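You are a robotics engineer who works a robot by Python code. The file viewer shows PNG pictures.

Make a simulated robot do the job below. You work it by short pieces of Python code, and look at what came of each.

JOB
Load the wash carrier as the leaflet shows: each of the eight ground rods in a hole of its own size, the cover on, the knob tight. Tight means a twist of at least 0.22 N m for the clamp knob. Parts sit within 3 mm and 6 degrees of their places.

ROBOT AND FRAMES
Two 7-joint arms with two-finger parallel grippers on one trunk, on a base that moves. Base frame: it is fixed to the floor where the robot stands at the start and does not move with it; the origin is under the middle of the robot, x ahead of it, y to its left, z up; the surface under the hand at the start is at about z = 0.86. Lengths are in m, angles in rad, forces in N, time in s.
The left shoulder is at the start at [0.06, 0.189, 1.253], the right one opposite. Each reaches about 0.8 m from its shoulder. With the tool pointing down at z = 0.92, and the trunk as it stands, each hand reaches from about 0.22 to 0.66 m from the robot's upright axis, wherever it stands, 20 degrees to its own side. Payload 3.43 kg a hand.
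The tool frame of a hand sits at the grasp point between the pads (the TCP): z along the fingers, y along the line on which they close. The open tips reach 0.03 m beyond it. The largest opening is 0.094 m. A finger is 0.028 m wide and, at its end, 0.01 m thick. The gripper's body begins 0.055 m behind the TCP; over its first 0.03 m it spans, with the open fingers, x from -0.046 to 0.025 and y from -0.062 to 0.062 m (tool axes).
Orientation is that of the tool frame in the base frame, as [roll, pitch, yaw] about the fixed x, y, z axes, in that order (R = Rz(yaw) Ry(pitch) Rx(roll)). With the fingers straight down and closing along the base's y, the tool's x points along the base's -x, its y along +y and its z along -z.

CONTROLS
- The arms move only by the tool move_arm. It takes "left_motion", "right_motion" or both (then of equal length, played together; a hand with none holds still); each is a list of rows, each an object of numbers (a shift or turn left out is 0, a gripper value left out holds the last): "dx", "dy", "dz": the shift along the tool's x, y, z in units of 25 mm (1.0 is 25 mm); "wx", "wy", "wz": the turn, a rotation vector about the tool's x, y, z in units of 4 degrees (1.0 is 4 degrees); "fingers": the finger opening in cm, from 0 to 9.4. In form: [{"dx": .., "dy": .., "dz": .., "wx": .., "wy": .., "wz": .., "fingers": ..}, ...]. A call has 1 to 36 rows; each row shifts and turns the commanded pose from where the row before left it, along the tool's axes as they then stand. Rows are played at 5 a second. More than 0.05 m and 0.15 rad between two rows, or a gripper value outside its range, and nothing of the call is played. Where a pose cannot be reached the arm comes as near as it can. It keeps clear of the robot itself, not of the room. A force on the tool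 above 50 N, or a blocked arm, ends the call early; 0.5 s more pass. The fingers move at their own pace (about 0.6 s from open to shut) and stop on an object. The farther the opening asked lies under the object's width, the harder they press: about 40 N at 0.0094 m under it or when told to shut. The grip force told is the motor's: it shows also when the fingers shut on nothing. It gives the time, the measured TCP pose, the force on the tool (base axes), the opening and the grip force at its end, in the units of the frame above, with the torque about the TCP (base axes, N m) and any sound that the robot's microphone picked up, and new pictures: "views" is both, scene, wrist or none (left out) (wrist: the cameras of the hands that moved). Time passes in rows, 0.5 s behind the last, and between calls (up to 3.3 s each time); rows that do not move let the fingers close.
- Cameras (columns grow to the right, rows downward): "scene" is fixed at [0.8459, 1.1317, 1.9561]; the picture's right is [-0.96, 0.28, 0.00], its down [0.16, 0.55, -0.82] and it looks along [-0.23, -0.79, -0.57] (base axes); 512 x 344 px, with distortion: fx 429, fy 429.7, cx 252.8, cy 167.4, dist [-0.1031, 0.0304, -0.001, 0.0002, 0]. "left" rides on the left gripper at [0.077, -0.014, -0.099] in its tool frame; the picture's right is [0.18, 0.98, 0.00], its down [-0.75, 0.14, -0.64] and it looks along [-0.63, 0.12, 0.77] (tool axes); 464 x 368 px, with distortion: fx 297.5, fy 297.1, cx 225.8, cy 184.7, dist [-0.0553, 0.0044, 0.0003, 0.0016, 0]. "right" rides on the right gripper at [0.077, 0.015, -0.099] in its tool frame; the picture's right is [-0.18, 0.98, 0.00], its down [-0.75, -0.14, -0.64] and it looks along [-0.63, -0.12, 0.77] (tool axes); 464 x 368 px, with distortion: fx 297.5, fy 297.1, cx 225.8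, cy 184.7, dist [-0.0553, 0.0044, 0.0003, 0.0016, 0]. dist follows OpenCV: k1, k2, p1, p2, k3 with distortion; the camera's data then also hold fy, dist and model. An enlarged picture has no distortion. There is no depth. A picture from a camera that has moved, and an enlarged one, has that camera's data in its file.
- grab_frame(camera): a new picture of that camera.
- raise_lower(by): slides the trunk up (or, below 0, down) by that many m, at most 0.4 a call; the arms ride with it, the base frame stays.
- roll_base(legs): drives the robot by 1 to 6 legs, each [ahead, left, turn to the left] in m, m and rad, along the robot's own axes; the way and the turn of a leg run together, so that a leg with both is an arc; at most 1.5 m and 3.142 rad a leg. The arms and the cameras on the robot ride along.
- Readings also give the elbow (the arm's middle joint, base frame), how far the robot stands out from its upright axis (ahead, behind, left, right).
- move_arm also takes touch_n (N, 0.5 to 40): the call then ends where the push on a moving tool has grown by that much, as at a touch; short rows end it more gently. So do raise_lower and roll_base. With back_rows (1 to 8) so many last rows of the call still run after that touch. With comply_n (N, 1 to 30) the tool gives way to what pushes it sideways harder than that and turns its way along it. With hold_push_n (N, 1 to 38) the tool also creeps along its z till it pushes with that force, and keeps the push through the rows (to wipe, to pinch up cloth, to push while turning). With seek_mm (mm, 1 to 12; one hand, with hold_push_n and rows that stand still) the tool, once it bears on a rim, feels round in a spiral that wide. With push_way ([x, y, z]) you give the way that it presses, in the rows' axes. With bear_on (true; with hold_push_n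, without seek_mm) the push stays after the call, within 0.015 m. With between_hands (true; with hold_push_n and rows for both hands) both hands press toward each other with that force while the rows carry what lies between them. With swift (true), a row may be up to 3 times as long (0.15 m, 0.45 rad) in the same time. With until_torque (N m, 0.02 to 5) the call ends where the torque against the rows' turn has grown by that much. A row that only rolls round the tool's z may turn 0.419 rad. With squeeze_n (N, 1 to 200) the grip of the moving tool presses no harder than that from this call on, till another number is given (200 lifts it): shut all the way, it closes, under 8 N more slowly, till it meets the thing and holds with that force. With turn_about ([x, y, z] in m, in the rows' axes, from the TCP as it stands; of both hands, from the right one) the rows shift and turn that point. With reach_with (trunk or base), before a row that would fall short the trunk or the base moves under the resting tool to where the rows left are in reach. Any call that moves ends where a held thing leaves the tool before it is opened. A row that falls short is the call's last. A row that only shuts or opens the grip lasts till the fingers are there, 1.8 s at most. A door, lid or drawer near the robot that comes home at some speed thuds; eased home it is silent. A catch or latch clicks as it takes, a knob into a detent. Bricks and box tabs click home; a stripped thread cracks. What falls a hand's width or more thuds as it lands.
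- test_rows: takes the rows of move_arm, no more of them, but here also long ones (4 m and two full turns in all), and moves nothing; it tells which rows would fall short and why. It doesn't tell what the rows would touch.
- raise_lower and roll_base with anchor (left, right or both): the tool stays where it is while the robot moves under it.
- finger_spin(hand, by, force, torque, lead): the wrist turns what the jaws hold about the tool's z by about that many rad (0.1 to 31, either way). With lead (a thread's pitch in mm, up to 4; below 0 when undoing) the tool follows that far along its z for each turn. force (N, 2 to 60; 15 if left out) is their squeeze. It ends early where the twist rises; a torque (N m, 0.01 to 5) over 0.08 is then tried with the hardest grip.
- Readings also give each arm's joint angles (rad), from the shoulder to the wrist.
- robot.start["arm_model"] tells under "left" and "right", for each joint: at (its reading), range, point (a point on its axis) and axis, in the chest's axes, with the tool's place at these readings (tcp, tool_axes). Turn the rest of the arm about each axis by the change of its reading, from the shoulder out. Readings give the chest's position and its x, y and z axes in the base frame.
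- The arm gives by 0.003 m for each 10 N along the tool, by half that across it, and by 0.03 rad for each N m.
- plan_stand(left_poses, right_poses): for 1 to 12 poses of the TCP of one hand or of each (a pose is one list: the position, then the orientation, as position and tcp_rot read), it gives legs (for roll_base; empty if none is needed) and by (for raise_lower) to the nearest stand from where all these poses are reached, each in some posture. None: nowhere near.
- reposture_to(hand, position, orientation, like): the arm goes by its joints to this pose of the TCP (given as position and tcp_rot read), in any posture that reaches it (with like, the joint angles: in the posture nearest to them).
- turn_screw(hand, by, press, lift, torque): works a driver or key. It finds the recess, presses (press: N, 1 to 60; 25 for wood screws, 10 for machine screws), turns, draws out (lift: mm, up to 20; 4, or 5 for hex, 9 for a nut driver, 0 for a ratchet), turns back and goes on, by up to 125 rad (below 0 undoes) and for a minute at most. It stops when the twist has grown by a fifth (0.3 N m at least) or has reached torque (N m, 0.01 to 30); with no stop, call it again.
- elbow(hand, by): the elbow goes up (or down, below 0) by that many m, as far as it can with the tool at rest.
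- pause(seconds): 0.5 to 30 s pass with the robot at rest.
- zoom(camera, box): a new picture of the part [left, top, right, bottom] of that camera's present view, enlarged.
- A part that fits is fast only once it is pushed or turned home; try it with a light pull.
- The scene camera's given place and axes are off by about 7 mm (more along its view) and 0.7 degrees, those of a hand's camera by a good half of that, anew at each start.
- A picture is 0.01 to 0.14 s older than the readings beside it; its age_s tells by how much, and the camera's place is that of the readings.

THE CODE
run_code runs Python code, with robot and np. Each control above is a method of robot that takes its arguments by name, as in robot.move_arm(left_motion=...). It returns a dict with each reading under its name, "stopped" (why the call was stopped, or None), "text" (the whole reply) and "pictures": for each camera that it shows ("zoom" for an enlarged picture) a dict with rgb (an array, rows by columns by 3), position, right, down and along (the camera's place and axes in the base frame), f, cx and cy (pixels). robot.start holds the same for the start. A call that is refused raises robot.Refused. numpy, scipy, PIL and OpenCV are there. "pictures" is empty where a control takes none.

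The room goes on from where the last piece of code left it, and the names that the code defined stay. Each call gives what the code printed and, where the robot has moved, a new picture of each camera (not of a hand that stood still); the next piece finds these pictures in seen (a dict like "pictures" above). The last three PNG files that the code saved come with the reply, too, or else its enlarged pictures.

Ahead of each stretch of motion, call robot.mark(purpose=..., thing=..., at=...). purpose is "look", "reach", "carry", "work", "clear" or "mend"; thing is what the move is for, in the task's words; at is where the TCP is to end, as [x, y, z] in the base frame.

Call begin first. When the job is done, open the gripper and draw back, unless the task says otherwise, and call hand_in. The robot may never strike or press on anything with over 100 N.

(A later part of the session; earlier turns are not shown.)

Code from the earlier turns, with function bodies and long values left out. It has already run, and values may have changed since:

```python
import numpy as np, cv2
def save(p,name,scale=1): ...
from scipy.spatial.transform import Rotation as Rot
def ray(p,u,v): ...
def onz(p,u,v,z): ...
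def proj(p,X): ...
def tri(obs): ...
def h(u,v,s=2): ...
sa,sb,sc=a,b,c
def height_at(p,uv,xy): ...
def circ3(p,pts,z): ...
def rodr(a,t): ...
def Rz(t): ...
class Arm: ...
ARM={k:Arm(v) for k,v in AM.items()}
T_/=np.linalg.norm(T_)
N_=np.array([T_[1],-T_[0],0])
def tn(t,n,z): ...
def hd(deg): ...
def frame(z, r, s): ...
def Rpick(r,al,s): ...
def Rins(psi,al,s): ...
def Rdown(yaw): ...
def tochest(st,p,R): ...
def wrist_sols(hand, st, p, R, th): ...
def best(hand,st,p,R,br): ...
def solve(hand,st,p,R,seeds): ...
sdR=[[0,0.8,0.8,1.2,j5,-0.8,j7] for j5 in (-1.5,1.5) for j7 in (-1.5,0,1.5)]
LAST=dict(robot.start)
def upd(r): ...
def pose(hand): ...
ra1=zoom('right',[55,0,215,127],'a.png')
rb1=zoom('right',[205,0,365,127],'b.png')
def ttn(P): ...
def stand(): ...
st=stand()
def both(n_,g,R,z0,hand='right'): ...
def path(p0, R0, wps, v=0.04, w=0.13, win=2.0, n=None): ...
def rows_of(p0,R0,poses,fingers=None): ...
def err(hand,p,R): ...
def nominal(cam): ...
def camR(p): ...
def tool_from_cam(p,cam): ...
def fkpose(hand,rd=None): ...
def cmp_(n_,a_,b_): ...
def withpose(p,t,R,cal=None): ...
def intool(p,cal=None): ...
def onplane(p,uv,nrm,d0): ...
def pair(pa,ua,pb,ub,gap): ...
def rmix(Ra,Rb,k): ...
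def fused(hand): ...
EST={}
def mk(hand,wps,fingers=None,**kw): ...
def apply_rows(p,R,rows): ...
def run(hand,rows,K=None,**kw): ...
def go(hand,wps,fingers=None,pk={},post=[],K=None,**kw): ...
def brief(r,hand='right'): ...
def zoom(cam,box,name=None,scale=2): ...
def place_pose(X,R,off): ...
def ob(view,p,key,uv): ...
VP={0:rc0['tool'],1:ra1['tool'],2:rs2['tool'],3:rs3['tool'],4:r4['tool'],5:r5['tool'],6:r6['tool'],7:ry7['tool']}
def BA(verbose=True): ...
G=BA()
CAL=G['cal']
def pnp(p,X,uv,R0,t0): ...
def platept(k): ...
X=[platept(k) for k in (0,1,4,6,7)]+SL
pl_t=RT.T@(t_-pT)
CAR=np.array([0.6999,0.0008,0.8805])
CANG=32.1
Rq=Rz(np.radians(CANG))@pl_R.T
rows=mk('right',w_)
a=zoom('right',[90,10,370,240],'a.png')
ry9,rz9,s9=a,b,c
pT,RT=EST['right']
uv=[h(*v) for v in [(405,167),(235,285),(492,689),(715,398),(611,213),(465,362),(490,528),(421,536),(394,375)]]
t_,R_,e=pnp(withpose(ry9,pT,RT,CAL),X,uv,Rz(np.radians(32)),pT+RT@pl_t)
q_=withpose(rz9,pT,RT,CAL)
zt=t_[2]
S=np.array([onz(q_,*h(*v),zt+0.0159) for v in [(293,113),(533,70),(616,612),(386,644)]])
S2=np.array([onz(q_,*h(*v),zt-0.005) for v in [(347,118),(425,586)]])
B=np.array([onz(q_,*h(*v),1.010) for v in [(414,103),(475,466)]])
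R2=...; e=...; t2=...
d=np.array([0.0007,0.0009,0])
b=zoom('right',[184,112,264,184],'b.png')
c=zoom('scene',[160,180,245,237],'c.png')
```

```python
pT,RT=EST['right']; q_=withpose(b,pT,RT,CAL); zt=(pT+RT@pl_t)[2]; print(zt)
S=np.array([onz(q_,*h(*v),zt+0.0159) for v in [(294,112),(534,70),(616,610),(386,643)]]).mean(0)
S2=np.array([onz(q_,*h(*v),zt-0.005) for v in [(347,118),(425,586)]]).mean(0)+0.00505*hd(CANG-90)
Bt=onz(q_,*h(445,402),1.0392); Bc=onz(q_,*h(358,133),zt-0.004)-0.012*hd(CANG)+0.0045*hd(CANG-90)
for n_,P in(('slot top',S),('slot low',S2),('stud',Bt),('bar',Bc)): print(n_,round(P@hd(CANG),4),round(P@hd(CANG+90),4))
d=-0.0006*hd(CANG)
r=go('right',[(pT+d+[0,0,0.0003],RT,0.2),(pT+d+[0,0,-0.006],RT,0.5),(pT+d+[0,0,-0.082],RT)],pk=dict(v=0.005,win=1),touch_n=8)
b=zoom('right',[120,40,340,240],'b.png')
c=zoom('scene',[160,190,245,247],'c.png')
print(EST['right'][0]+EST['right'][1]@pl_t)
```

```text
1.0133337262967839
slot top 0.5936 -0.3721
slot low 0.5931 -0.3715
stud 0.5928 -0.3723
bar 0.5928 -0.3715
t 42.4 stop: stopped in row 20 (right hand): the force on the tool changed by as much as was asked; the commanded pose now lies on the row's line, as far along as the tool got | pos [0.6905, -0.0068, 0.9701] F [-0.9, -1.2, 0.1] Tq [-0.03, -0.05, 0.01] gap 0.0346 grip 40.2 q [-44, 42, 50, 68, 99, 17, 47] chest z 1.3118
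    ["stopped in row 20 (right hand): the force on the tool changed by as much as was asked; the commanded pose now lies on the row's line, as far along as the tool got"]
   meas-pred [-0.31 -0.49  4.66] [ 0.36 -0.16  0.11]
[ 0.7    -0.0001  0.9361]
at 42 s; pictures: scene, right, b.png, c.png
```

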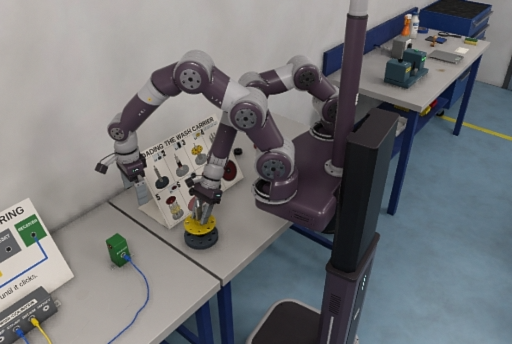

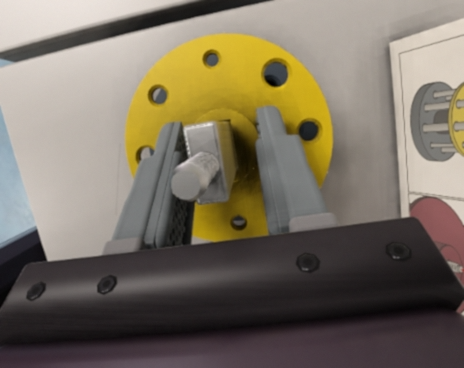

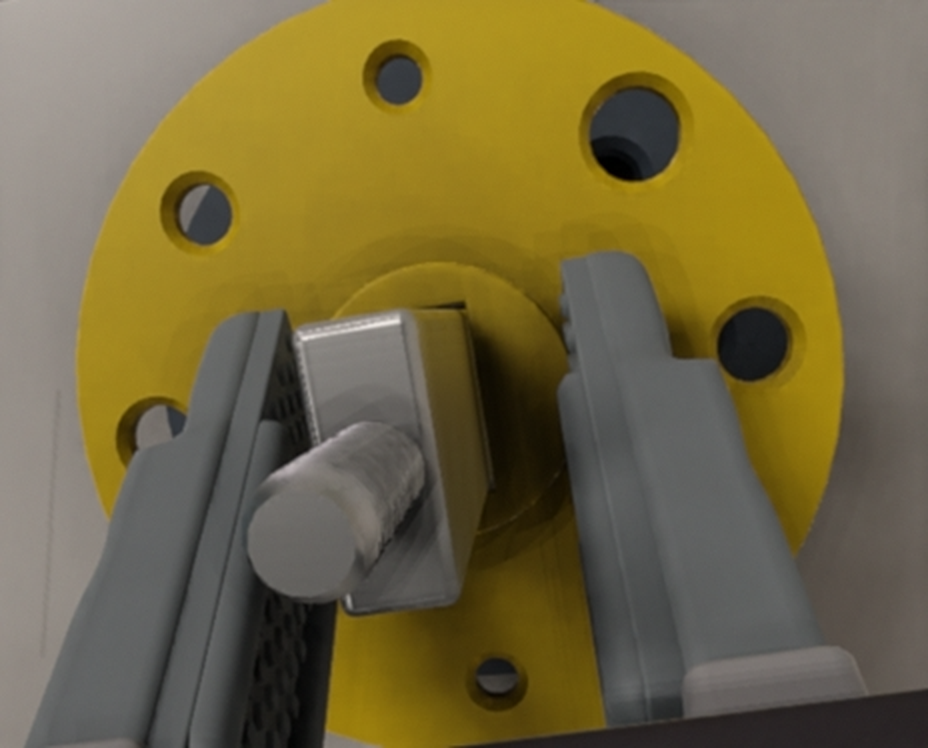

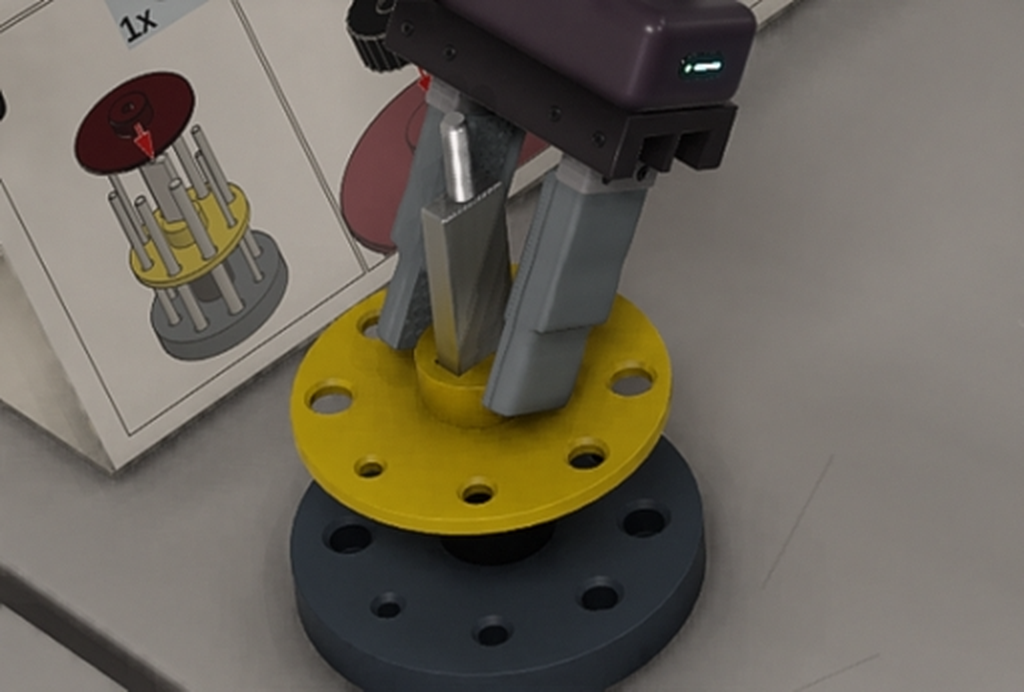

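```python
ry10,s10=b,c
def vp(v):
    d=G[('v',v)]; return VP[v][0]+d[:3],Rot.from_rotvec(d[3:]).as_matrix()@VP[v][1]
qa=withpose(ra1,*vp(1),CAL); qb=withpose(rb1,*vp(1),CAL)
edges={1:(qa,[(97,0),(158,0)],[(307,655),(357,655)],(334,668)),2:(qa,[(317,0),(364,0)],[(478,648),(515,645)],(497,658)),3:(qa,[(514,0),(582,0)],[(633,640),(690,638)],(662,657)),4:(qa,[(746,0),(779,0)],[(815,625),(843,625)],(830,638)),
5:(qb,[(85,0),(132,0)],[(113,620),(151,620)],(132,633)),6:(qb,[(283,0),(358,0)],[(277,620),(333,620)],(305,633)),7:(qb,[(510,0),(549,0)],[(462,603),(490,603)],(476,614)),8:(qb,[(710,0),(778,0)],[(628,565),(682,562)],(650,612))}
ROD={}
for i,(q_,e1,e2,en) in edges.items():
    A=np.array([onz(q_,*h(*v),0.885) for v in e1]);B=np.array([onz(q_,*h(*v),0.885) for v in e2]);E=onz(q_,*h(*en),0.885)
    dv=B.mean(0)-A.mean(0); ROD[i]=dict(A=A.mean(0),B=B.mean(0),E=E)
    print(i,ttn(A.mean(0)),ttn(B.mean(0)),ttn(E),'w',round(np.linalg.norm(A[0]-A[1]),4),round(np.linalg.norm(B[0]-B[1]),4),'ang',round(np.degrees(np.arctan2(dv[1],dv[0])),2))
for n_,q_,v in [('near rail out',qa,(178,42)),('near rail in',qa,(193,106)),('near rail out',qa,(785,8)),('near rail in',qa,(792,74)),('far in',qa,(318,495)),('far out',qa,(330,545)),('far in',qb,(751,434)),('far out',qb,(746,480))]: print(n_,ttn(onz(q_,*h(*v),0.8855)))
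for uv in [(500,188),(452,228),(700,375),(652,422),(601,461),(497,547),(440,588),(577,203),(690,330),(667,322)]: print(uv,ttn(onz(sc,*h(*uv),0.883)))
def boxpts(x,y,z,step=0.0015):
    g=[np.linspace(a_,b_,max(2,int(abs(b_-a_)/step)+1)) for a_,b_ in (x,y,z)]
    P=np.stack(np.meshgrid(*g,indexing='ij'),-1); m=np.zeros(P.shape[:3],bool); m[[0,-1]]=True;m[:,[0,-1]]=True;m[:,:,[0,-1]]=True
    return P[m]
def handpts(gap):
    o=[]
    for s_ in(1,-1):
        g=gap/2
        o+=[boxpts((-.014,.014),(s_*g,s_*(g+.0105)),(0.005,.03)),boxpts((-.014,.014),(s_*(g-.002),s_*(g+.015)),(-.041,.005)),boxpts((-.016,.016),(s_*g,s_*(g+.017)),(-.055,-.041))]
    o.append(boxpts((-.046,.025),(-.062,.062),(-.12,-.055),0.004)); return np.vstack(o)
DIA={0:6,1:8,2:10,3:12,4:6,5:8,6:10,7:12}
def holexy(k): return CAR[:2]+0.0441*hd(CANG+45*k)[:2]
def dcyl(P,xy,r,zt): return np.hypot(np.maximum(np.linalg.norm(P[:,:2]-xy,axis=1)-r,0),np.maximum(P[:,2]-zt,0)).min()
def clear(k,psi,done,al=48,z0=0.023,zg=0.993,extra=0.006):
    R=Rins(psi,al,-1); P=handpts(DIA[k]/1000+extra)@R.T+np.r_[holexy(k),zg]-z0*R[:,2]
    L=(P-CAR)@Rz(np.radians(CANG)); db=np.linalg.norm(np.maximum(np.abs(L[:,:2])-[0.012,0.0045],0),axis=1); db=np.hypot(db,np.maximum(P[:,2]-1.0105,0)).min()
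    return min([db,dcyl(P,CAR[:2],0.004,1.04)]+[dcyl(P,holexy(j),DIA[j]/2000,1.008) for j in done])
order=[1,0,7,2,6,3,5,4]
for i,k in enumerate(order):
    s_=''
    for psi in (25,35,45,55,65,75,85):
        R=Rins(psi,48,-1); ms=[]
        for zg in (0.99,1.07):
            q,e,m=ARM['right'].ik(*tochest(st,np.r_[holexy(k),zg]-0.023*R[:,2],R),np.radians([-33,40,55,60,-85,-45,-145]),60); ms.append(np.degrees(m) if e<1e-3 else -1)
        s_+=f'{psi}: {clear(k,psi,order[:i])*1e3:.0f}mm/{min(ms):.0f}  '
    print(k,s_)
```

```text
1 [-0.2512  0.3101  0.885 ] [-0.2524  0.4307  0.885 ] [-0.2529  0.4337  0.885 ] w 0.0104 0.0109 ang -57.55
2 [-0.2149  0.3118  0.885 ] [-0.2162  0.4305  0.885 ] [-0.2167  0.4331  0.885 ] w 0.008 0.0082 ang -57.63
3 [-0.1794  0.3134  0.885 ] [-0.1801  0.4305  0.885 ] [-0.1807  0.4347  0.885 ] w 0.0116 0.0124 ang -57.33
4 [-0.1427  0.3151  0.885 ] [-0.1435  0.429   0.885 ] [-0.1436  0.432   0.885 ] w 0.0057 0.006 ang -57.39
5 [-0.1064  0.3184  0.885 ] [-0.107  0.43   0.885] [-0.1072  0.4329  0.885 ] w 0.008 0.0081 ang -57.32
6 [-0.0705  0.32    0.885 ] [-0.0703  0.4318  0.885 ] [-0.0703  0.4347  0.885 ] w 0.0127 0.0119 ang -56.92
7 [-0.035   0.3217  0.885 ] [-0.0343  0.4297  0.885 ] [-0.0341  0.4322  0.885 ] w 0.0066 0.0059 ang -56.65
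8 [0.0015 0.3234 0.885 ] [0.0021 0.4228 0.885 ] [0.0028 0.4335 0.885 ] w 0.0116 0.0111 ang -56.63
near rail out [-0.2446  0.3165  0.8855]
near rail in [-0.2454  0.3262  0.8855]
near rail out [-0.139   0.3164  0.8855]
near rail in [-0.139   0.3262  0.8855]
far in [-0.2445  0.3957  0.8855]
far out [-0.2452  0.4062  0.8855]
far in [0.0168 0.3967 0.8855]
far out [0.0175 0.4059 0.8855]
(500, 188) [-0.2577  0.4505  0.883 ]
(452, 228) [-0.2184  0.4476  0.883 ]
(700, 375) [-0.1887  0.3126  0.883 ]
(652, 422) [-0.1482  0.3089  0.883 ]
(601, 461) [-0.1126  0.3091  0.883 ]
(497, 547) [-0.039   0.3071  0.883 ]
(440, 588) [-0.0034  0.3083  0.883 ]
(577, 203) [-0.268   0.4199  0.883 ]
(690, 330) [-0.2143  0.3329  0.883 ]
(667, 322) [-0.2135  0.343   0.883 ]
1 25: 7mm/2  35: 3mm/10  45: 0mm/19  55: 0mm/26  65: 0mm/30  75: 0mm/33  85: 0mm/34  
0 25: 0mm/10  35: 0mm/19  45: 0mm/27  55: 0mm/32  65: 0mm/36  75: 0mm/37  85: 2mm/37  
7 25: 0mm/14  35: 4mm/24  45: 6mm/30  55: 7mm/35  65: 10mm/37  75: 13mm/38  85: 12mm/34  
2 25: 14mm/-1  35: 12mm/3  45: 9mm/10  55: 7mm/18  65: 4mm/23  75: 0mm/27  85: 0mm/29  
6 25: 9mm/12  35: 11mm/21  45: 13mm/27  55: 15mm/32  65: 13mm/34  75: 11mm/35  85: 9mm/33  
3 25: 9mm/-1  35: 9mm/0  45: 11mm/8  55: 13mm/15  65: 12mm/20  75: 9mm/24  85: 7mm/26  
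5 25: 11mm/5  35: 10mm/13  45: 8mm/20  55: 6mm/26  65: 6mm/29  75: 8mm/31  85: 10mm/31  
4 25: 9mm/-1  35: 8mm/4  45: 6mm/12  55: 6mm/18  65: 7mm/23  75: 7mm/26  85: 4mm/27
at 42 s; pictures: none, as the robot has not moved
```

```python
XT=np.array([-0.004,0,0.03])
def clear(k,psi,done,al,zg=0.986,extra=0.006):
    R=Rins(psi,al,-1); P=handpts(DIA[k]/1000+extra)@R.T+np.r_[holexy(k),zg]-R@XT
    L=(P-CAR)@Rz(np.radians(CANG)); db=np.linalg.norm(np.maximum(np.abs(L[:,:2])-[0.012,0.0045],0),axis=1); db=np.hypot(db,np.maximum(P[:,2]-1.0105,0)).min()
    return min([db,dcyl(P,CAR[:2],0.004,1.04)]+[dcyl(P,holexy(j),DIA[j]/2000,1.009) for j in done])
for al in (33,38):
  print('alpha',al)
  for i,k in enumerate(order):
    s_=''
    for psi in (25,35,45,55,65,75,85):
        R=Rins(psi,al,-1); ms=[];j6=[]
        for zg in (0.986,1.065):
            q,e,m=ARM['right'].ik(*tochest(st,np.r_[holexy(k),zg]-R@XT,R),np.radians([-33,40,55,60,-85,-35,-135]),60); ms.append(np.degrees(m) if e<1e-3 else -1); j6.append(np.degrees(q[5]))
        s_+=f'{psi}: {clear(k,psi,order[:i],al)*1e3:.0f}mm/{min(ms):.0f}/{max(j6):.0f}  '
    print(k,s_)
  for t in (-0.2515,-0.1067,0.002):
    R=Rpick(N_,al,-1); q,e,m=solve('right',st,tn(t,0.313,0.885)-R@XT,R,sdR); P_=ARM['right'].fk(q,True)[2]; print(t,np.degrees(q).round(),round(e,4),P_[3].round(3),P_[5].round(3))
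```

```text
alpha 33
1 25: 7mm/28/-13  35: 3mm/35/-19  45: 0mm/42/-24  55: 0mm/46/-30  65: 0mm/41/-36  75: 0mm/34/-42  85: 0mm/27/-49  
0 25: 0mm/37/-14  35: 0mm/44/-20  45: 0mm/50/-26  55: 0mm/43/-32  65: 0mm/36/-39  75: 0mm/29/-46  85: 2mm/24/-53  
7 25: 0mm/41/-16  35: 4mm/47/-22  45: 6mm/48/-28  55: 7mm/40/-35  65: 10mm/33/-41  75: 11mm/27/-49  85: 12mm/22/-57  
2 25: 13mm/22/-14  35: 11mm/30/-19  45: 8mm/35/-25  55: 6mm/37/-29  65: 5mm/39/-34  75: 3mm/37/-40  85: 0mm/30/-46  
6 25: 8mm/37/-18  35: 11mm/43/-24  45: 12mm/48/-30  55: 14mm/40/-36  65: 12mm/33/-42  75: 11mm/27/-49  85: 8mm/22/-56  
3 25: 9mm/15/-17  35: 9mm/23/-22  45: 11mm/29/-26  55: 12mm/32/-30  65: 10mm/34/-35  75: 9mm/35/-40  85: 7mm/29/-46  
5 25: 11mm/31/-19  35: 10mm/37/-24  45: 8mm/40/-29  55: 6mm/41/-35  65: 6mm/36/-40  75: 8mm/29/-47  85: 10mm/23/-53  
4 25: 9mm/21/-19  35: 8mm/28/-24  45: 6mm/32/-28  55: 5mm/34/-33  65: 7mm/36/-38  75: 7mm/33/-43  85: 4mm/26/-49  
-0.2515 [ 101.   84.   23.   52. -106.  -60.   24.] 0.0 [ 0.001 -0.481 -0.062] [-0.024 -0.607 -0.303]
-0.1067 [103.  65.  50.  70. -92. -57.  -6.] 0.0 [-0.002 -0.454 -0.031] [-0.004 -0.464 -0.303]
0.002 [106.  67.  53.  87. -81. -57. -32.] 0.0 [-0.015 -0.444 -0.046] [ 0.011 -0.356 -0.303]
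alpha 38
1 25: 7mm/20/-16  35: 3mm/29/-22  45: 0mm/35/-28  55: 0mm/38/-34  65: 0mm/40/-40  75: 0mm/39/-46  85: 0mm/32/-53  
0 25: 0mm/29/-17  35: 0mm/36/-23  45: 0mm/42/-29  55: 0mm/45/-36  65: 0mm/42/-42  75: 0mm/35/-49  85: 2mm/29/-57  
7 25: 0mm/32/-19  35: 4mm/39/-26  45: 6mm/45/-32  55: 8mm/46/-38  65: 10mm/39/-45  75: 12mm/32/-52  85: 12mm/26/-61  
2 25: 14mm/7/-19  35: 12mm/17/-24  45: 9mm/24/-29  55: 7mm/30/-34  65: 4mm/33/-39  75: 1mm/35/-44  85: 0mm/34/-50  
6 25: 9mm/31/-22  35: 12mm/37/-28  45: 13mm/41/-33  55: 15mm/42/-40  65: 13mm/38/-46  75: 11mm/32/-53  85: 9mm/26/-61  
3 25: 9mm/4/-23  35: 9mm/12/-27  45: 11mm/20/-31  55: 13mm/25/-35  65: 11mm/29/-40  75: 9mm/31/-45  85: 7mm/31/-51  
5 25: 11mm/21/-23  35: 10mm/28/-29  45: 8mm/32/-34  55: 7mm/35/-39  65: 6mm/37/-45  75: 8mm/33/-51  85: 10mm/27/-58  
4 25: 9mm/9/-24  35: 8mm/17/-28  45: 6mm/24/-33  55: 6mm/28/-37  65: 8mm/31/-42  75: 7mm/32/-48  85: 4mm/29/-54  
-0.2515 [ 100.   79.   26.   54. -107.  -55.   25.] 0.0 [ 0.009 -0.483 -0.045] [-0.012 -0.609 -0.286]
-0.1067 [101.  61.  50.  74. -88. -52.  -7.] 0.0 [ 0.009 -0.457 -0.014] [ 0.008 -0.465 -0.286]
0.002 [102.  63.  54.  90. -74. -55. -34.] 0.0 [ 0.002 -0.449 -0.03 ] [ 0.022 -0.358 -0.286]
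at 42 s; pictures: none, as the robot has not moved
```

```python
AL=36
print(clear(0,92,[1],AL),clear(0,97,[1],AL),clear(1,26,[],AL))
pT,RT=EST['right']
p1=pT-0.035*RT[:,2]-0.012*hd(CANG); p2=p1-0.075*hd(CANG)+[0,0,0.06]
robot.mark(purpose='clear',thing='yellow guide plate',at=[float(x) for x in p2])
rows=[{'fingers':4.8}]+mk('right',[(p1,RT,0.5),(p2,RT)],lambda i,n:4.8 if i<n-2 else 2.2)
print(len(rows))
r=run('right',rows)
RN=hd(-57.1); RT_=hd(32.9)
Rk=Rpick(RN,AL,-1)
hov=tn(-0.1067,0.300,0.94)-Rk@XT
q1,e,m=solve('right',st,hov,Rk,sdR); print(np.degrees(q1).round(),e)
q0=np.array(LAST['right_joint angles'])
for s_ in np.linspace(0,1,11):
    p_,R_=ARM['right'].fk(q0+(q1-q0)*s_); p_=Rz(st[2])@(p_+0.03*R_[:,2])+[st[0],st[1],st[3]]; print(round(s_,1),ttn(p_))
a=zoom('left',[120,105,275,230],'a.png')
c=zoom('scene',[160,195,245,252],'c.png')
```

```text
0.004515289173173193 0.006160144137477407 0.006571657129480519
8
t 44.7 stop: None | pos [0.6009, -0.0619, 1.0589] F [-0.2, -0.7, -0.2] Tq [0.03, -0.01, 0.04] gap 0.0216 grip 0.0 q [-32, 12, 58, 92, 94, 21, 40] chest z 1.3118
   meas-pred [-1.58 -1.14 -1.08] [-0.05 -0.19 -0.24]
[104.  52.  50.  84. -92. -54.  -6.] 8.333910870681773e-16
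0.0 [0.4862 0.3812 1.0362]
0.1 [0.3824 0.4397 1.0035]
0.2 [0.2726 0.4799 0.9805]
0.3 [0.1651 0.5009 0.9648]
0.4 [0.0672 0.5037 0.9534]
0.5 [-0.0152  0.4906  0.944 ]
0.6 [-0.078   0.4643  0.9356]
0.7 [-0.1185  0.4284  0.9286]
0.8 [-0.1359  0.3864  0.925 ]
0.9 [-0.1312  0.3419  0.927 ]
1.0 [-0.1067  0.2976  0.9368]
at 45 s; pictures: scene, right, a.png, c.png
```

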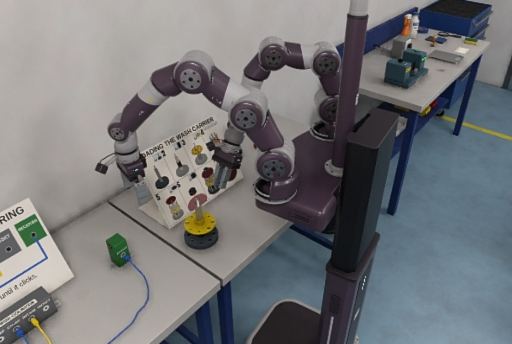

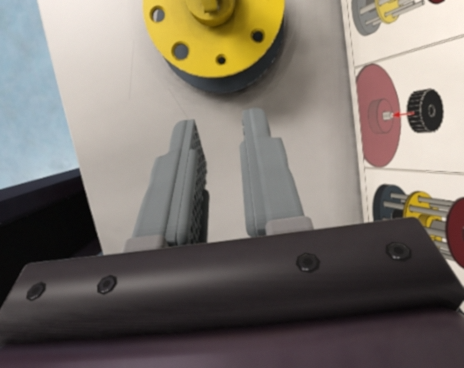

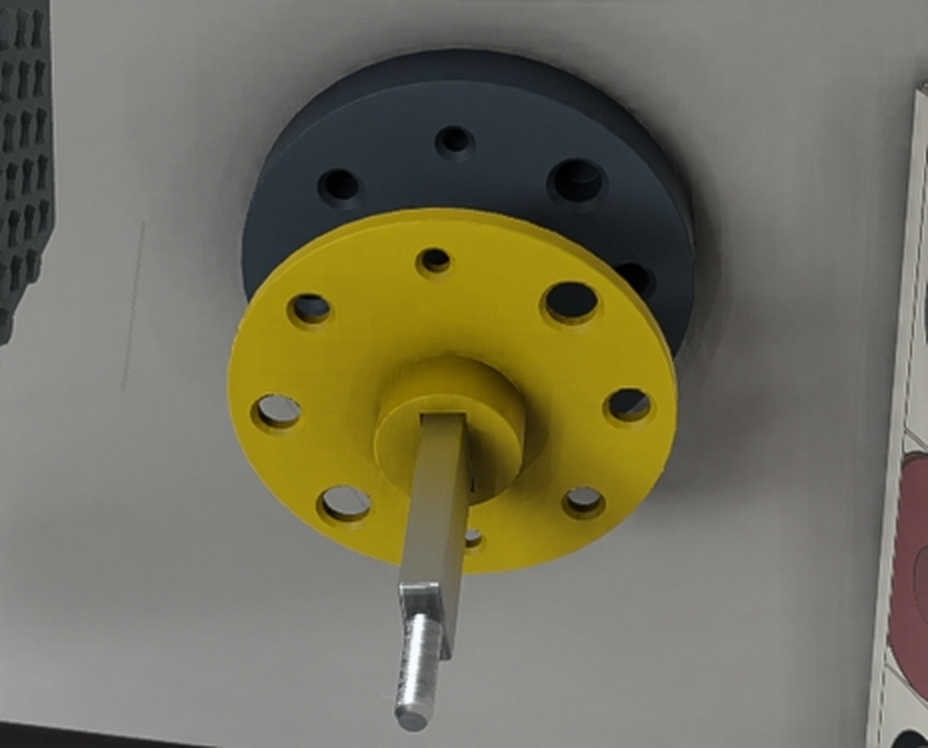

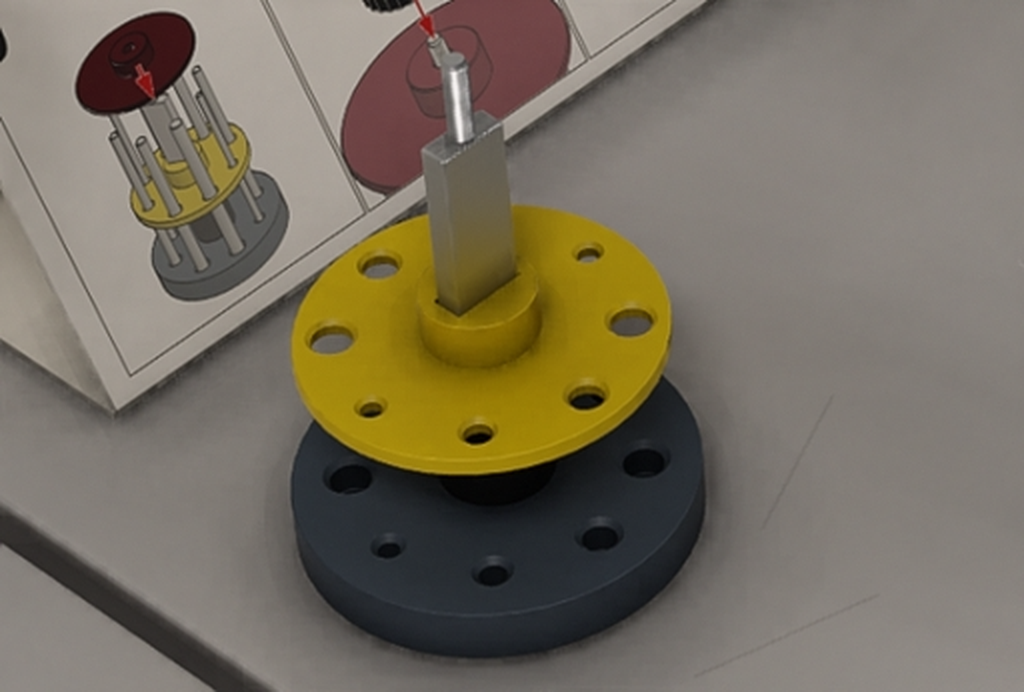

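```python
lp11,sp11=a,c
hov=tn(-0.1067,0.272,0.958)-Rk@XT
q1,e,m=solve('right',st,hov,Rk,sdR); print(np.degrees(q1).round(),e)
print(min((Rz(st[2])@(lambda f:f[0]+0.03*f[1][:,2])(ARM['right'].fk(q0+(q1-q0)*s_)))[2]+st[3] for s_ in np.linspace(0,1,21)))
robot.mark(purpose='reach',thing='8 mm ground rod',at=[float(x) for x in tn(-0.1067,0.313,0.885)-Rk@XT])
r=upd(robot.reposture_to(hand='right',position=[float(x) for x in hov],orientation=[float(x) for x in Rot.from_matrix(Rk).as_euler('xyz')],like=[float(x) for x in q1])); brief(r)
f=fused('right'); cmp_('meas-cmd',f,(hov,Rk)); EST['right']=(hov+0.5*(f[0]-hov),rmix(Rk,f[1],0.5))
a=zoom('right',[100,0,340,190],'a.png')
b=zoom('right',[170,0,270,80],'b.png')
```

```text
[110.  49.  48.  87. -99. -53.  -5.] 1.0352928427426773e-15
0.9400494850571236
t 49.3 stop: None | pos [0.0448, -0.2637, 0.9735] F [0.2, 0.8, 0.2] Tq [-0.01, 0.01, -0.02] gap 0.0216 grip 0.1 q [109, 49, 46, 90, -98, -53, -6] chest z 1.3109
meas-cmd [0.8  0.73 0.23] [-0.05 -0.1   0.15]
at 49 s; pictures: scene, right, a.png, b.png
```

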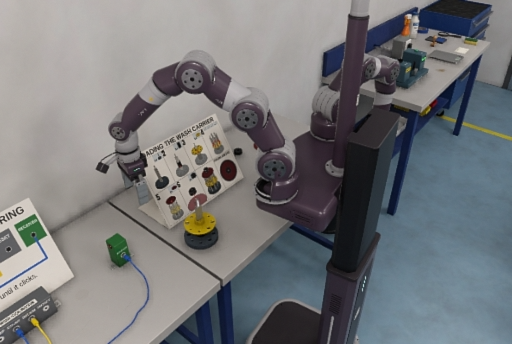

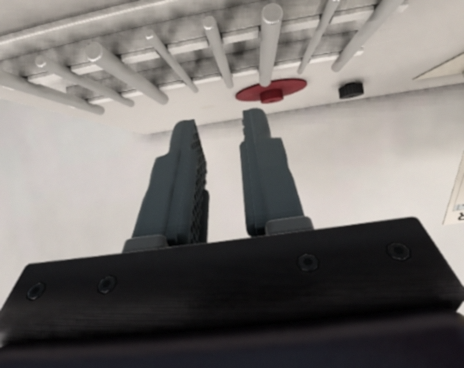

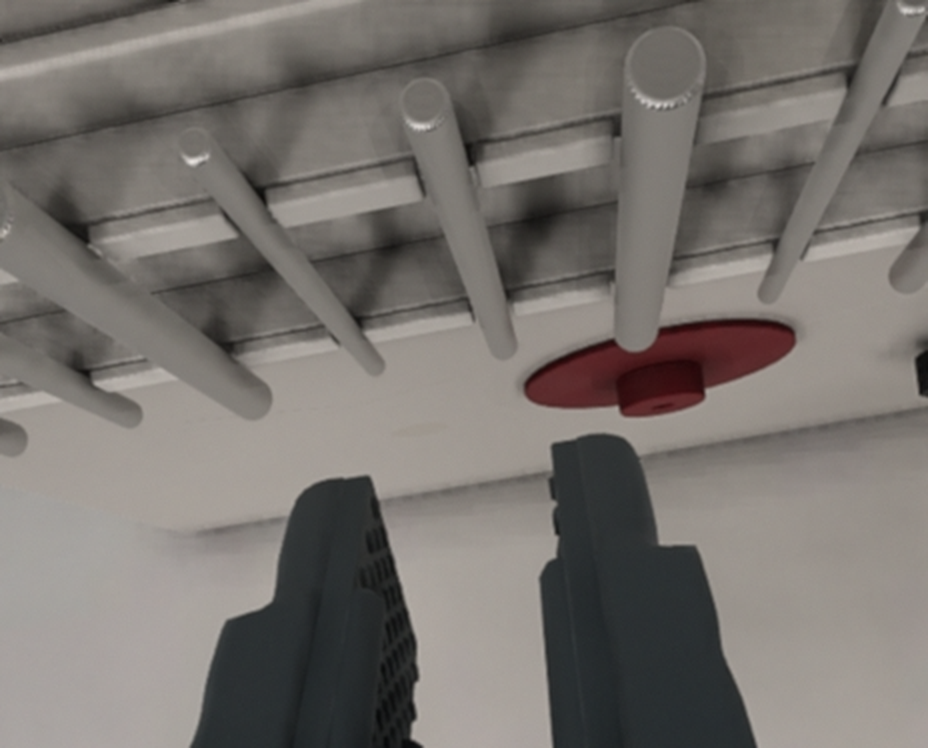

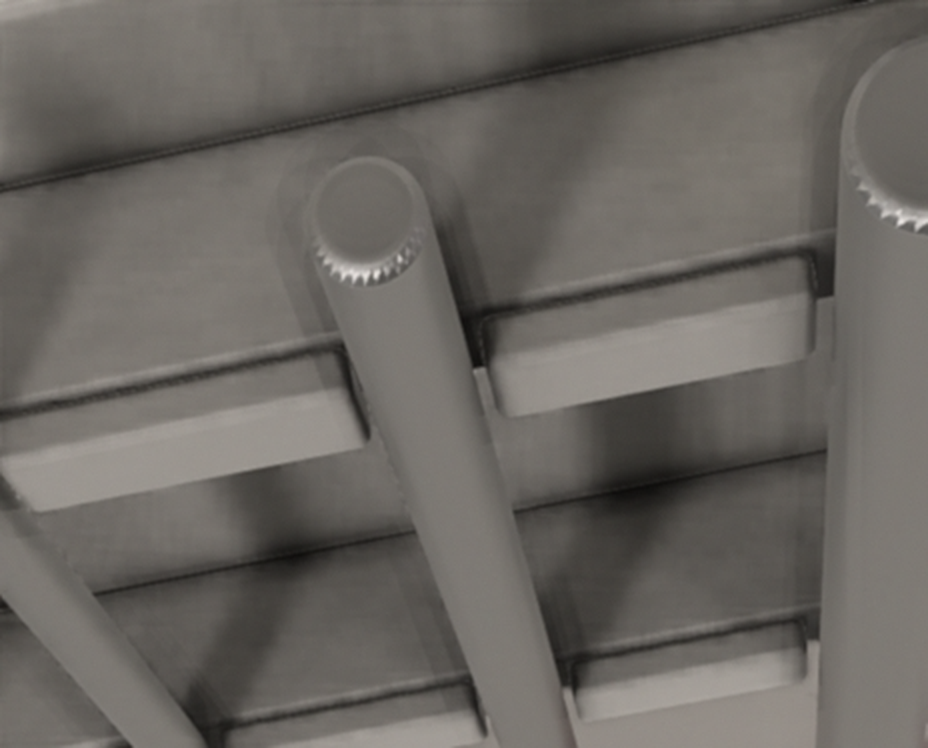

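```python
rk12,rz12=a,b
rl12=zoom('right',[0,10,160,135],'a.png')
rr12=zoom('right',[255,0,415,125],'b.png')
q_=withpose(rz12,*EST['right'],CAL); qb=withpose(rb1,*vp(1),CAL); qk=withpose(rk12,*EST['right'],CAL)
for n_,u1,u2 in [('sep56 near rail, inner top corner at rod5',(137,51),(503,418)),('.. at rod6',(276,44),(815,356)),('sep45 at rod5',(77,55),(369,443)),('far sep56 outer top at rod5',(155,509),(584,722)),('far sep56 outer at rod6',(271,503),(806,678))]:
    X_,e=tri([(qb,*h(*u1)),(q_,*h(*u2))]); print(n_,ttn(X_),e)
for n_,u in [('sep top front',(490,350)),('sep bottom front',(484,313)),('rail bottom front',(440,100))]: print(n_,ttn(onplane(q_,h(*u),N_,0.3165)))
print('rod5 far',ttn(onplane(qk,h(503,345),N_,0.433)),'rod6 far',ttn(onplane(qk,h(636,329),N_,0.4345)),'rod4 far',ttn(onplane(qk,h(374,364),N_,0.432)))
for n_ in (0.288,0.291,0.294): print(n_,'rod5 near',ttn(onplane(q_,h(366,212),N_,n_)),'rod6',ttn(onplane(qk,h(665,63),N_,n_+0.001)),'rod4',ttn(onplane(qk,h(194,144),N_,n_)))
```

```text
sep56 near rail, inner top corner at rod5 [-0.1016  0.326   0.8856] [array([0.88, 0.01]), array([-1.96,  0.32])]
.. at rod6 [-0.0777  0.326   0.8856] [array([ 0.8 , -0.07]), array([-1.82,  0.25])]
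sep45 at rod5 [-0.112   0.3261  0.8854] [array([0.77, 0.04]), array([-1.71,  0.29])]
far sep56 outer top at rod5 [-0.1013  0.4061  0.8857] [array([0.15, 0.  ]), array([-0.28,  0.04])]
far sep56 outer at rod6 [-0.0777  0.406   0.8854] [array([ 0.4 , -0.02]), array([-0.76,  0.09])]
sep top front [-0.101   0.3165  0.8846]
sep bottom front [-0.1011  0.3165  0.8819]
rail bottom front [-0.1019  0.3165  0.8666]
rod5 far [-0.1069  0.433   0.8849] rod6 far [-0.0703  0.4345  0.8867] rod4 far [-0.1432  0.432   0.8838]
0.288 rod5 near [-0.106   0.288   0.8872] rod6 [-0.0707  0.289   0.8884] rod4 [-0.1415  0.288   0.8863]
0.291 rod5 near [-0.1063  0.291   0.8857] rod6 [-0.0703  0.292   0.8869] rod4 [-0.1424  0.291   0.8848]
0.294 rod5 near [-0.1065  0.294   0.8842] rod6 [-0.0699  0.295   0.8855] rod4 [-0.1433  0.294   0.8834]
at 49 s; pictures: a.png, b.png
```

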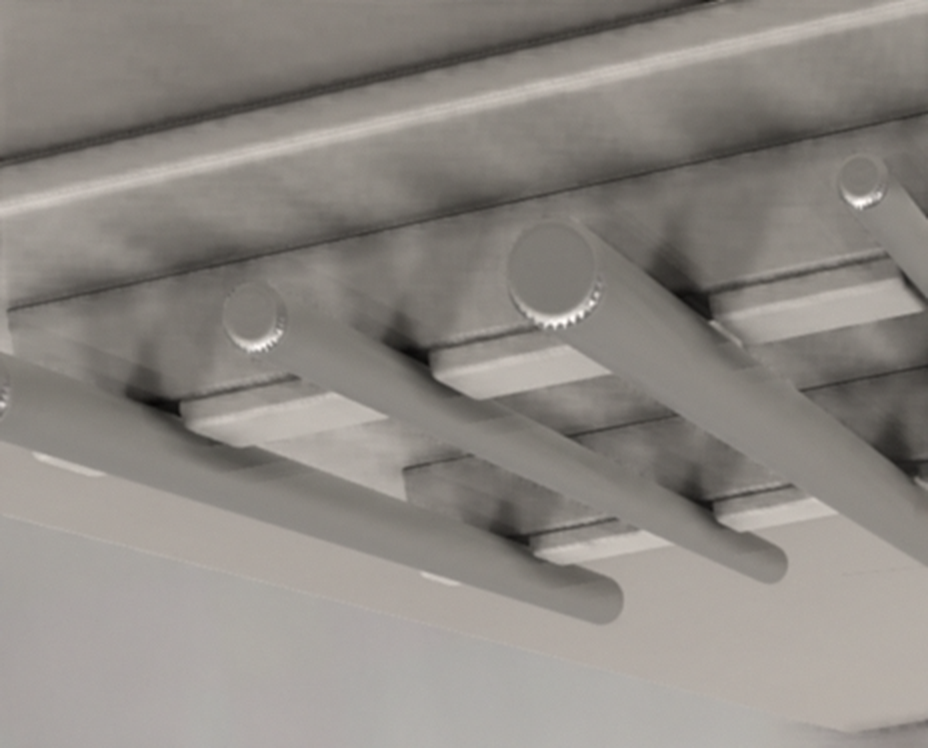

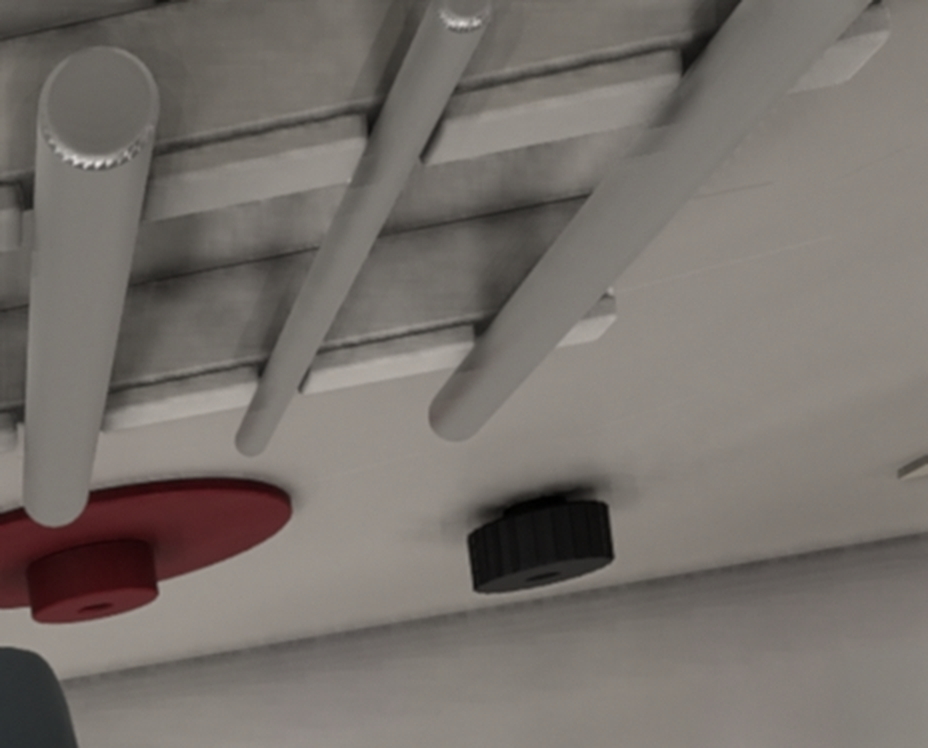

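```python
ql=withpose(rl12,*EST['right'],CAL); qr=withpose(rr12,*EST['right'],CAL)
RD={1:10,2:8,3:12,4:6,5:8,6:12,7:6,8:10}
def rodz(i): return 0.8813+RD[i]/2000
for i,q__,u,uf in [(2,ql,(251,313),(768,564)),(3,ql,(553,269),None),(4,ql,(861,179),None),(5,q_,(366,212),None),(6,qr,(98,101),(56,497)),(7,qr,(464,2),(251,441)),(1,ql,None,(599,600)),(8,qr,None,(456,415))]:
    print(i,ttn(onz(q__,*h(*u),rodz(i))) if u else None, ttn(onplane(q__,h(*uf),N_,0.432)) if uf else None, ttn(ROD[i]['E']))
RODT={1:-0.2512,2:-0.2150,3:-0.1790,4:-0.1428,5:-0.1065,6:-0.0704,7:-0.0345,8:0.0017}
def grip_pose(i): return (tn(RODT[i],0.3125,rodz(i))-Rk@XT,Rk)
g_=grip_pose(5)
r=go('right',[(g_[0]+[0,0,0.012]-0.008*N_,Rk),(g_[0],Rk,0.4)],fingers=2.0,pk=dict(v=0.02))
a=zoom('right',[170,90,290,186],'a.png')
```

```text
2 [-0.2149  0.2917  0.8853] [-0.2157  0.432   0.8854] [-0.2167  0.4331  0.885 ]
3 [-0.1788  0.2918  0.8873] None [-0.1807  0.4347  0.885 ]
4 [-0.1428  0.2925  0.8843] None [-0.1436  0.432   0.885 ]
5 [-0.1064  0.2918  0.8853] None [-0.1072  0.4329  0.885 ]
6 [-0.0704  0.2914  0.8873] [-0.0704  0.432   0.8881] [-0.0703  0.4347  0.885 ]
7 [-0.034   0.2933  0.8843] [-0.0344  0.432   0.8846] [-0.0341  0.4322  0.885 ]
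1 None [-0.2521  0.432   0.8864] [-0.2529  0.4337  0.885 ]
8 None [0.0017 0.432  0.8866] [0.0028 0.4335 0.885 ]
t 51.2 stop: None | pos [0.0646, -0.2988, 0.8996] F [0.1, 0.4, -0.1] Tq [0.0, -0.03, 0.02] gap 0.0196 grip 0.1 q [101, 64, 46, 77, -89, -54, -8] chest z 1.3109
   meas-pred [-1.4  -0.38 -0.81] [-0.04 -0.2   0.08]
at 51 s; pictures: scene, right, a.png
```

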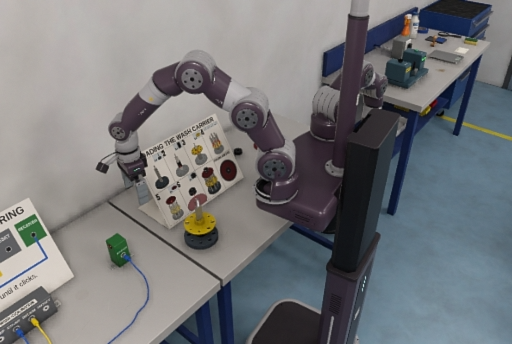

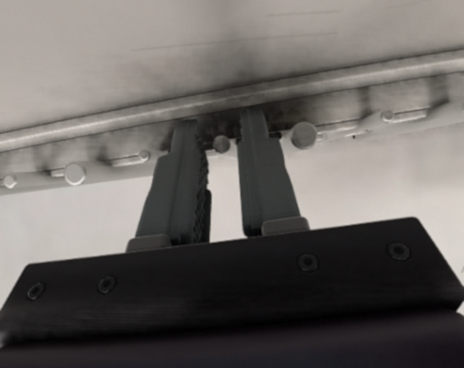

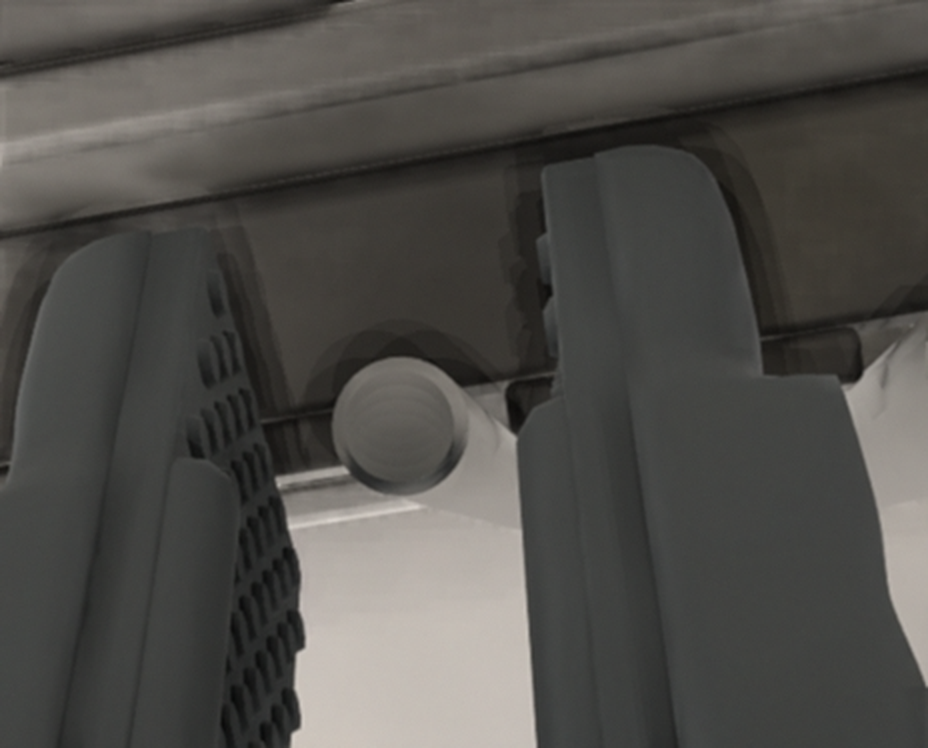

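```python
rdir=np.array([-np.sin(np.radians(AL)),0,np.cos(np.radians(AL))]); rup=np.array([-np.cos(np.radians(AL)),0,-np.sin(np.radians(AL))])
def endface(p,uv,depth=0.021):
    P=onplane(intool(p,CAL),h(*uv),rdir,(XT@rdir)-depth); return P,(P-XT)@rup
print(endface(a,(399,425)))
robot.mark(purpose='reach',thing='8 mm ground rod',at=[float(x) for x in g_[0]])
r=run('right',[{'fingers':0}])
a=zoom('right',[170,90,290,186],'a.png')
LROD=0.141
def tip_tool(depth=0.021,up=0): return XT+rdir*(LROD-depth)+rup*up
PSI={1:26,0:94,7:62,2:42,6:55,3:52,5:45,4:45}
def carry_wps(i,k,p0,R0,tipt,ztip=0.946):
    R1=Rins(PSI[k],AL,-1); H=np.r_[holexy(k),ztip]; p1=H-R1@tipt
    rad=hd(CANG+45*k)
    side={0:N_,1:-N_,7:N_,2:-N_,6:0*N_,3:0*N_,5:0*N_,4:0*N_}[k]
    zt={0:1.03,1:1.0,7:1.0,2:0.99,6:0.99,3:0.985,5:0.985,4:0.985}[k]
    w=[(p0+[0,0,0.035],R0,0.45),
       (tn(max(0.04,p0@T_+0.06),0.42,1.04),rmix(R0,R1,0.33)),
       (tn(0.33,0.45,zt+0.155),rmix(R0,R1,0.8))]
    if k in (0,1,7): w.append((np.r_[(CAR+0.065*side+(0.02*T_ if k==0 else 0))[:2],zt+0.01]-R1@tipt,R1))
    else: w.append((np.r_[(H-0.05*T_+0.02*side)[:2],zt+0.005]-R1@tipt,R1))
    w+=[(p1+[0,0,zt-ztip-0.012]+0.003*rad,R1,0.5),(p1,R1,0.4)]
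    return w
def show(poses,tipt,q=None):
    q=np.array(LAST['right_joint angles']) if q is None else q
    for p,R in poses:
        q,e,m=ARM['right'].ik(*tochest(st,p,R),q,15); tp=p+R@tipt
        print(ttn(p).round(3),'tip',ttn(tp).round(3),'r',round(np.linalg.norm(tp[:2]-CAR[:2]),3),np.degrees(q).round(),round(e*1e3,1))
    return q
w_=carry_wps(5,1,*EST['right'],tip_tool()); show(path(*EST['right'],w_),tip_tool())
rows=mk('right',w_); print(len(rows),robot.test_rows(right_motion=rows)['text'])
```

```text
(array([0.0075, 0.0006, 0.0124]), np.float64(0.0010176819013391276))
t 51.7 stop: None | pos [0.0648, -0.2991, 0.899] F [0.1, 0.14, 0.02] Tq [0.0, 0.01, 0.04] gap 0.0066 grip 40.1 q [101, 64, 46, 77, -89, -54, -8] chest z 1.3109
   meas-pred [-0.87  0.   -0.37] [ 0.13 -0.13  0.13]
[-0.107  0.286  0.904] tip [-0.107  0.432  0.89 ] r 0.697 [102.  64.  45.  77. -89. -54.  -8.] 0.0
[-0.107  0.286  0.917] tip [-0.107  0.432  0.903] r 0.697 [102.  62.  45.  80. -89. -54.  -9.] 0.0
[-0.1    0.292  0.935] tip [-0.103  0.438  0.918] r 0.693 [100.  57.  46.  85. -86. -53.  -9.] 0.0
[-0.081  0.31   0.953] tip [-0.091  0.454  0.929] r 0.682 [ 95.  50.  49.  92. -77. -52.  -9.] 0.0
[-0.055  0.333  0.972] tip [-0.074  0.475  0.936] r 0.668 [ 86.  43.  51. 100. -65. -51.  -7.] 0.0
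[-0.03   0.356  0.99 ] tip [-0.055  0.494  0.944] r 0.653 [ 76.  36.  52. 107. -54. -50.  -1.] 0.0
[-0.004  0.38   1.009] tip [-0.036  0.512  0.951] r 0.637 [ 65.  30.  51. 112. -45. -47.   8.] 0.0
[0.022 0.403 1.027] tip [-0.014  0.528  0.959] r 0.62 [ 54.  25.  49. 117. -38. -42.  19.] 0.0
[0.052 0.418 1.044] tip [0.012 0.536 0.964] r 0.596 [ 44.  21.  46. 120. -33. -37.  32.] 0.0
[0.088 0.425 1.059] tip [0.045 0.533 0.969] r 0.564 [ 35.  17.  44. 123. -31. -31.  44.] 0.0
[0.124 0.429 1.073] tip [0.081 0.527 0.973] r 0.527 [ 27.  14.  40. 126. -31. -25.  60.] 0.0
[0.16  0.432 1.088] tip [0.118 0.521 0.978] r 0.49 [ 19.  14.  35. 129. -36. -20.  78.] 0.0
[0.197 0.436 1.102] tip [0.157 0.514 0.983] r 0.45 [ 12.  16.  26. 132. -47. -16. 102.] 0.0
[0.234 0.44  1.117] tip [0.198 0.506 0.99 ] r 0.409 [  6.  20.  15. 136. -63. -15. 130.] 0.0
[0.27  0.444 1.131] tip [0.24  0.498 0.998] r 0.367 [  0.  23.   8. 137. -84. -15. 162.] 0.0
[0.306 0.447 1.145] tip [0.283 0.49  1.006] r 0.324 [ -5.  30.  -8. 142. -95. -18. 172.] 61.4
[0.342 0.44  1.153] tip [0.324 0.475 1.011] r 0.28 [-10.  31. -10. 142. -96. -19. 172.] 121.6
[0.377 0.424 1.155] tip [0.364 0.453 1.012] r 0.235 [-16.  31. -10. 142. -89. -20. 172.] 131.9
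[0.411 0.404 1.156] tip [0.402 0.428 1.01 ] r 0.191 [-23.  31. -10. 143. -80. -20. 172.] 131.8
[0.446 0.385 1.156] tip [0.441 0.404 1.01 ] r 0.148 [-29.  32. -10. 142. -71. -20. 172.] 134.0
[0.48  0.366 1.156] tip [0.48  0.38  1.009] r 0.107 [-36.  32. -10. 141. -62. -20. 172.] 138.7
[0.514 0.347 1.156] tip [0.52  0.356 1.009] r 0.072 [-42.  34.  -9. 139. -55. -20. 172.] 145.4
[0.548 0.328 1.156] tip [0.559 0.333 1.009] r 0.055 [-48.  35.  -9. 136. -48. -20. 172.] 153.5
[0.574 0.322 1.153] tip [0.588 0.324 1.006] r 0.056 [-51.  38.  -9. 132. -45. -19. 172.] 163.6
[0.59  0.33  1.146] tip [0.604 0.332 0.999] r 0.052 [-51.  41. -10. 128. -47. -19. 172.] 177.5
[0.601 0.341 1.136] tip [0.615 0.342 0.99 ] r 0.047 [-51.  44. -10. 125. -50. -18. 172.] 188.9
[0.606 0.346 1.124] tip [0.62  0.348 0.977] r 0.046 [-50.  46. -10. 123. -49. -19. 172.] 181.0
[0.606 0.347 1.108] tip [0.62  0.349 0.962] r 0.045 [-50.  48.  -9. 122. -45. -21. 172.] 158.8
[0.605 0.348 1.097] tip [0.619 0.35  0.95 ] r 0.044 [-50.  50.  -8. 121. -42. -22. 172.] 144.0
[0.605 0.348 1.093] tip [0.619 0.35  0.946] r 0.044 [-50.  50.  -8. 121. -41. -22. 172.] 139.3
30 right hand would fall short: row 16, 17, 25 (row 16: joint 4, 7 at its end (1 is at the shoulder); short by 0.022 m and 0.07 rad; another posture of the arm reaches the last pose; with reach_with the robot looks for a place from which the rows are in reach)
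at 52 s; pictures: scene, right, a.png
```

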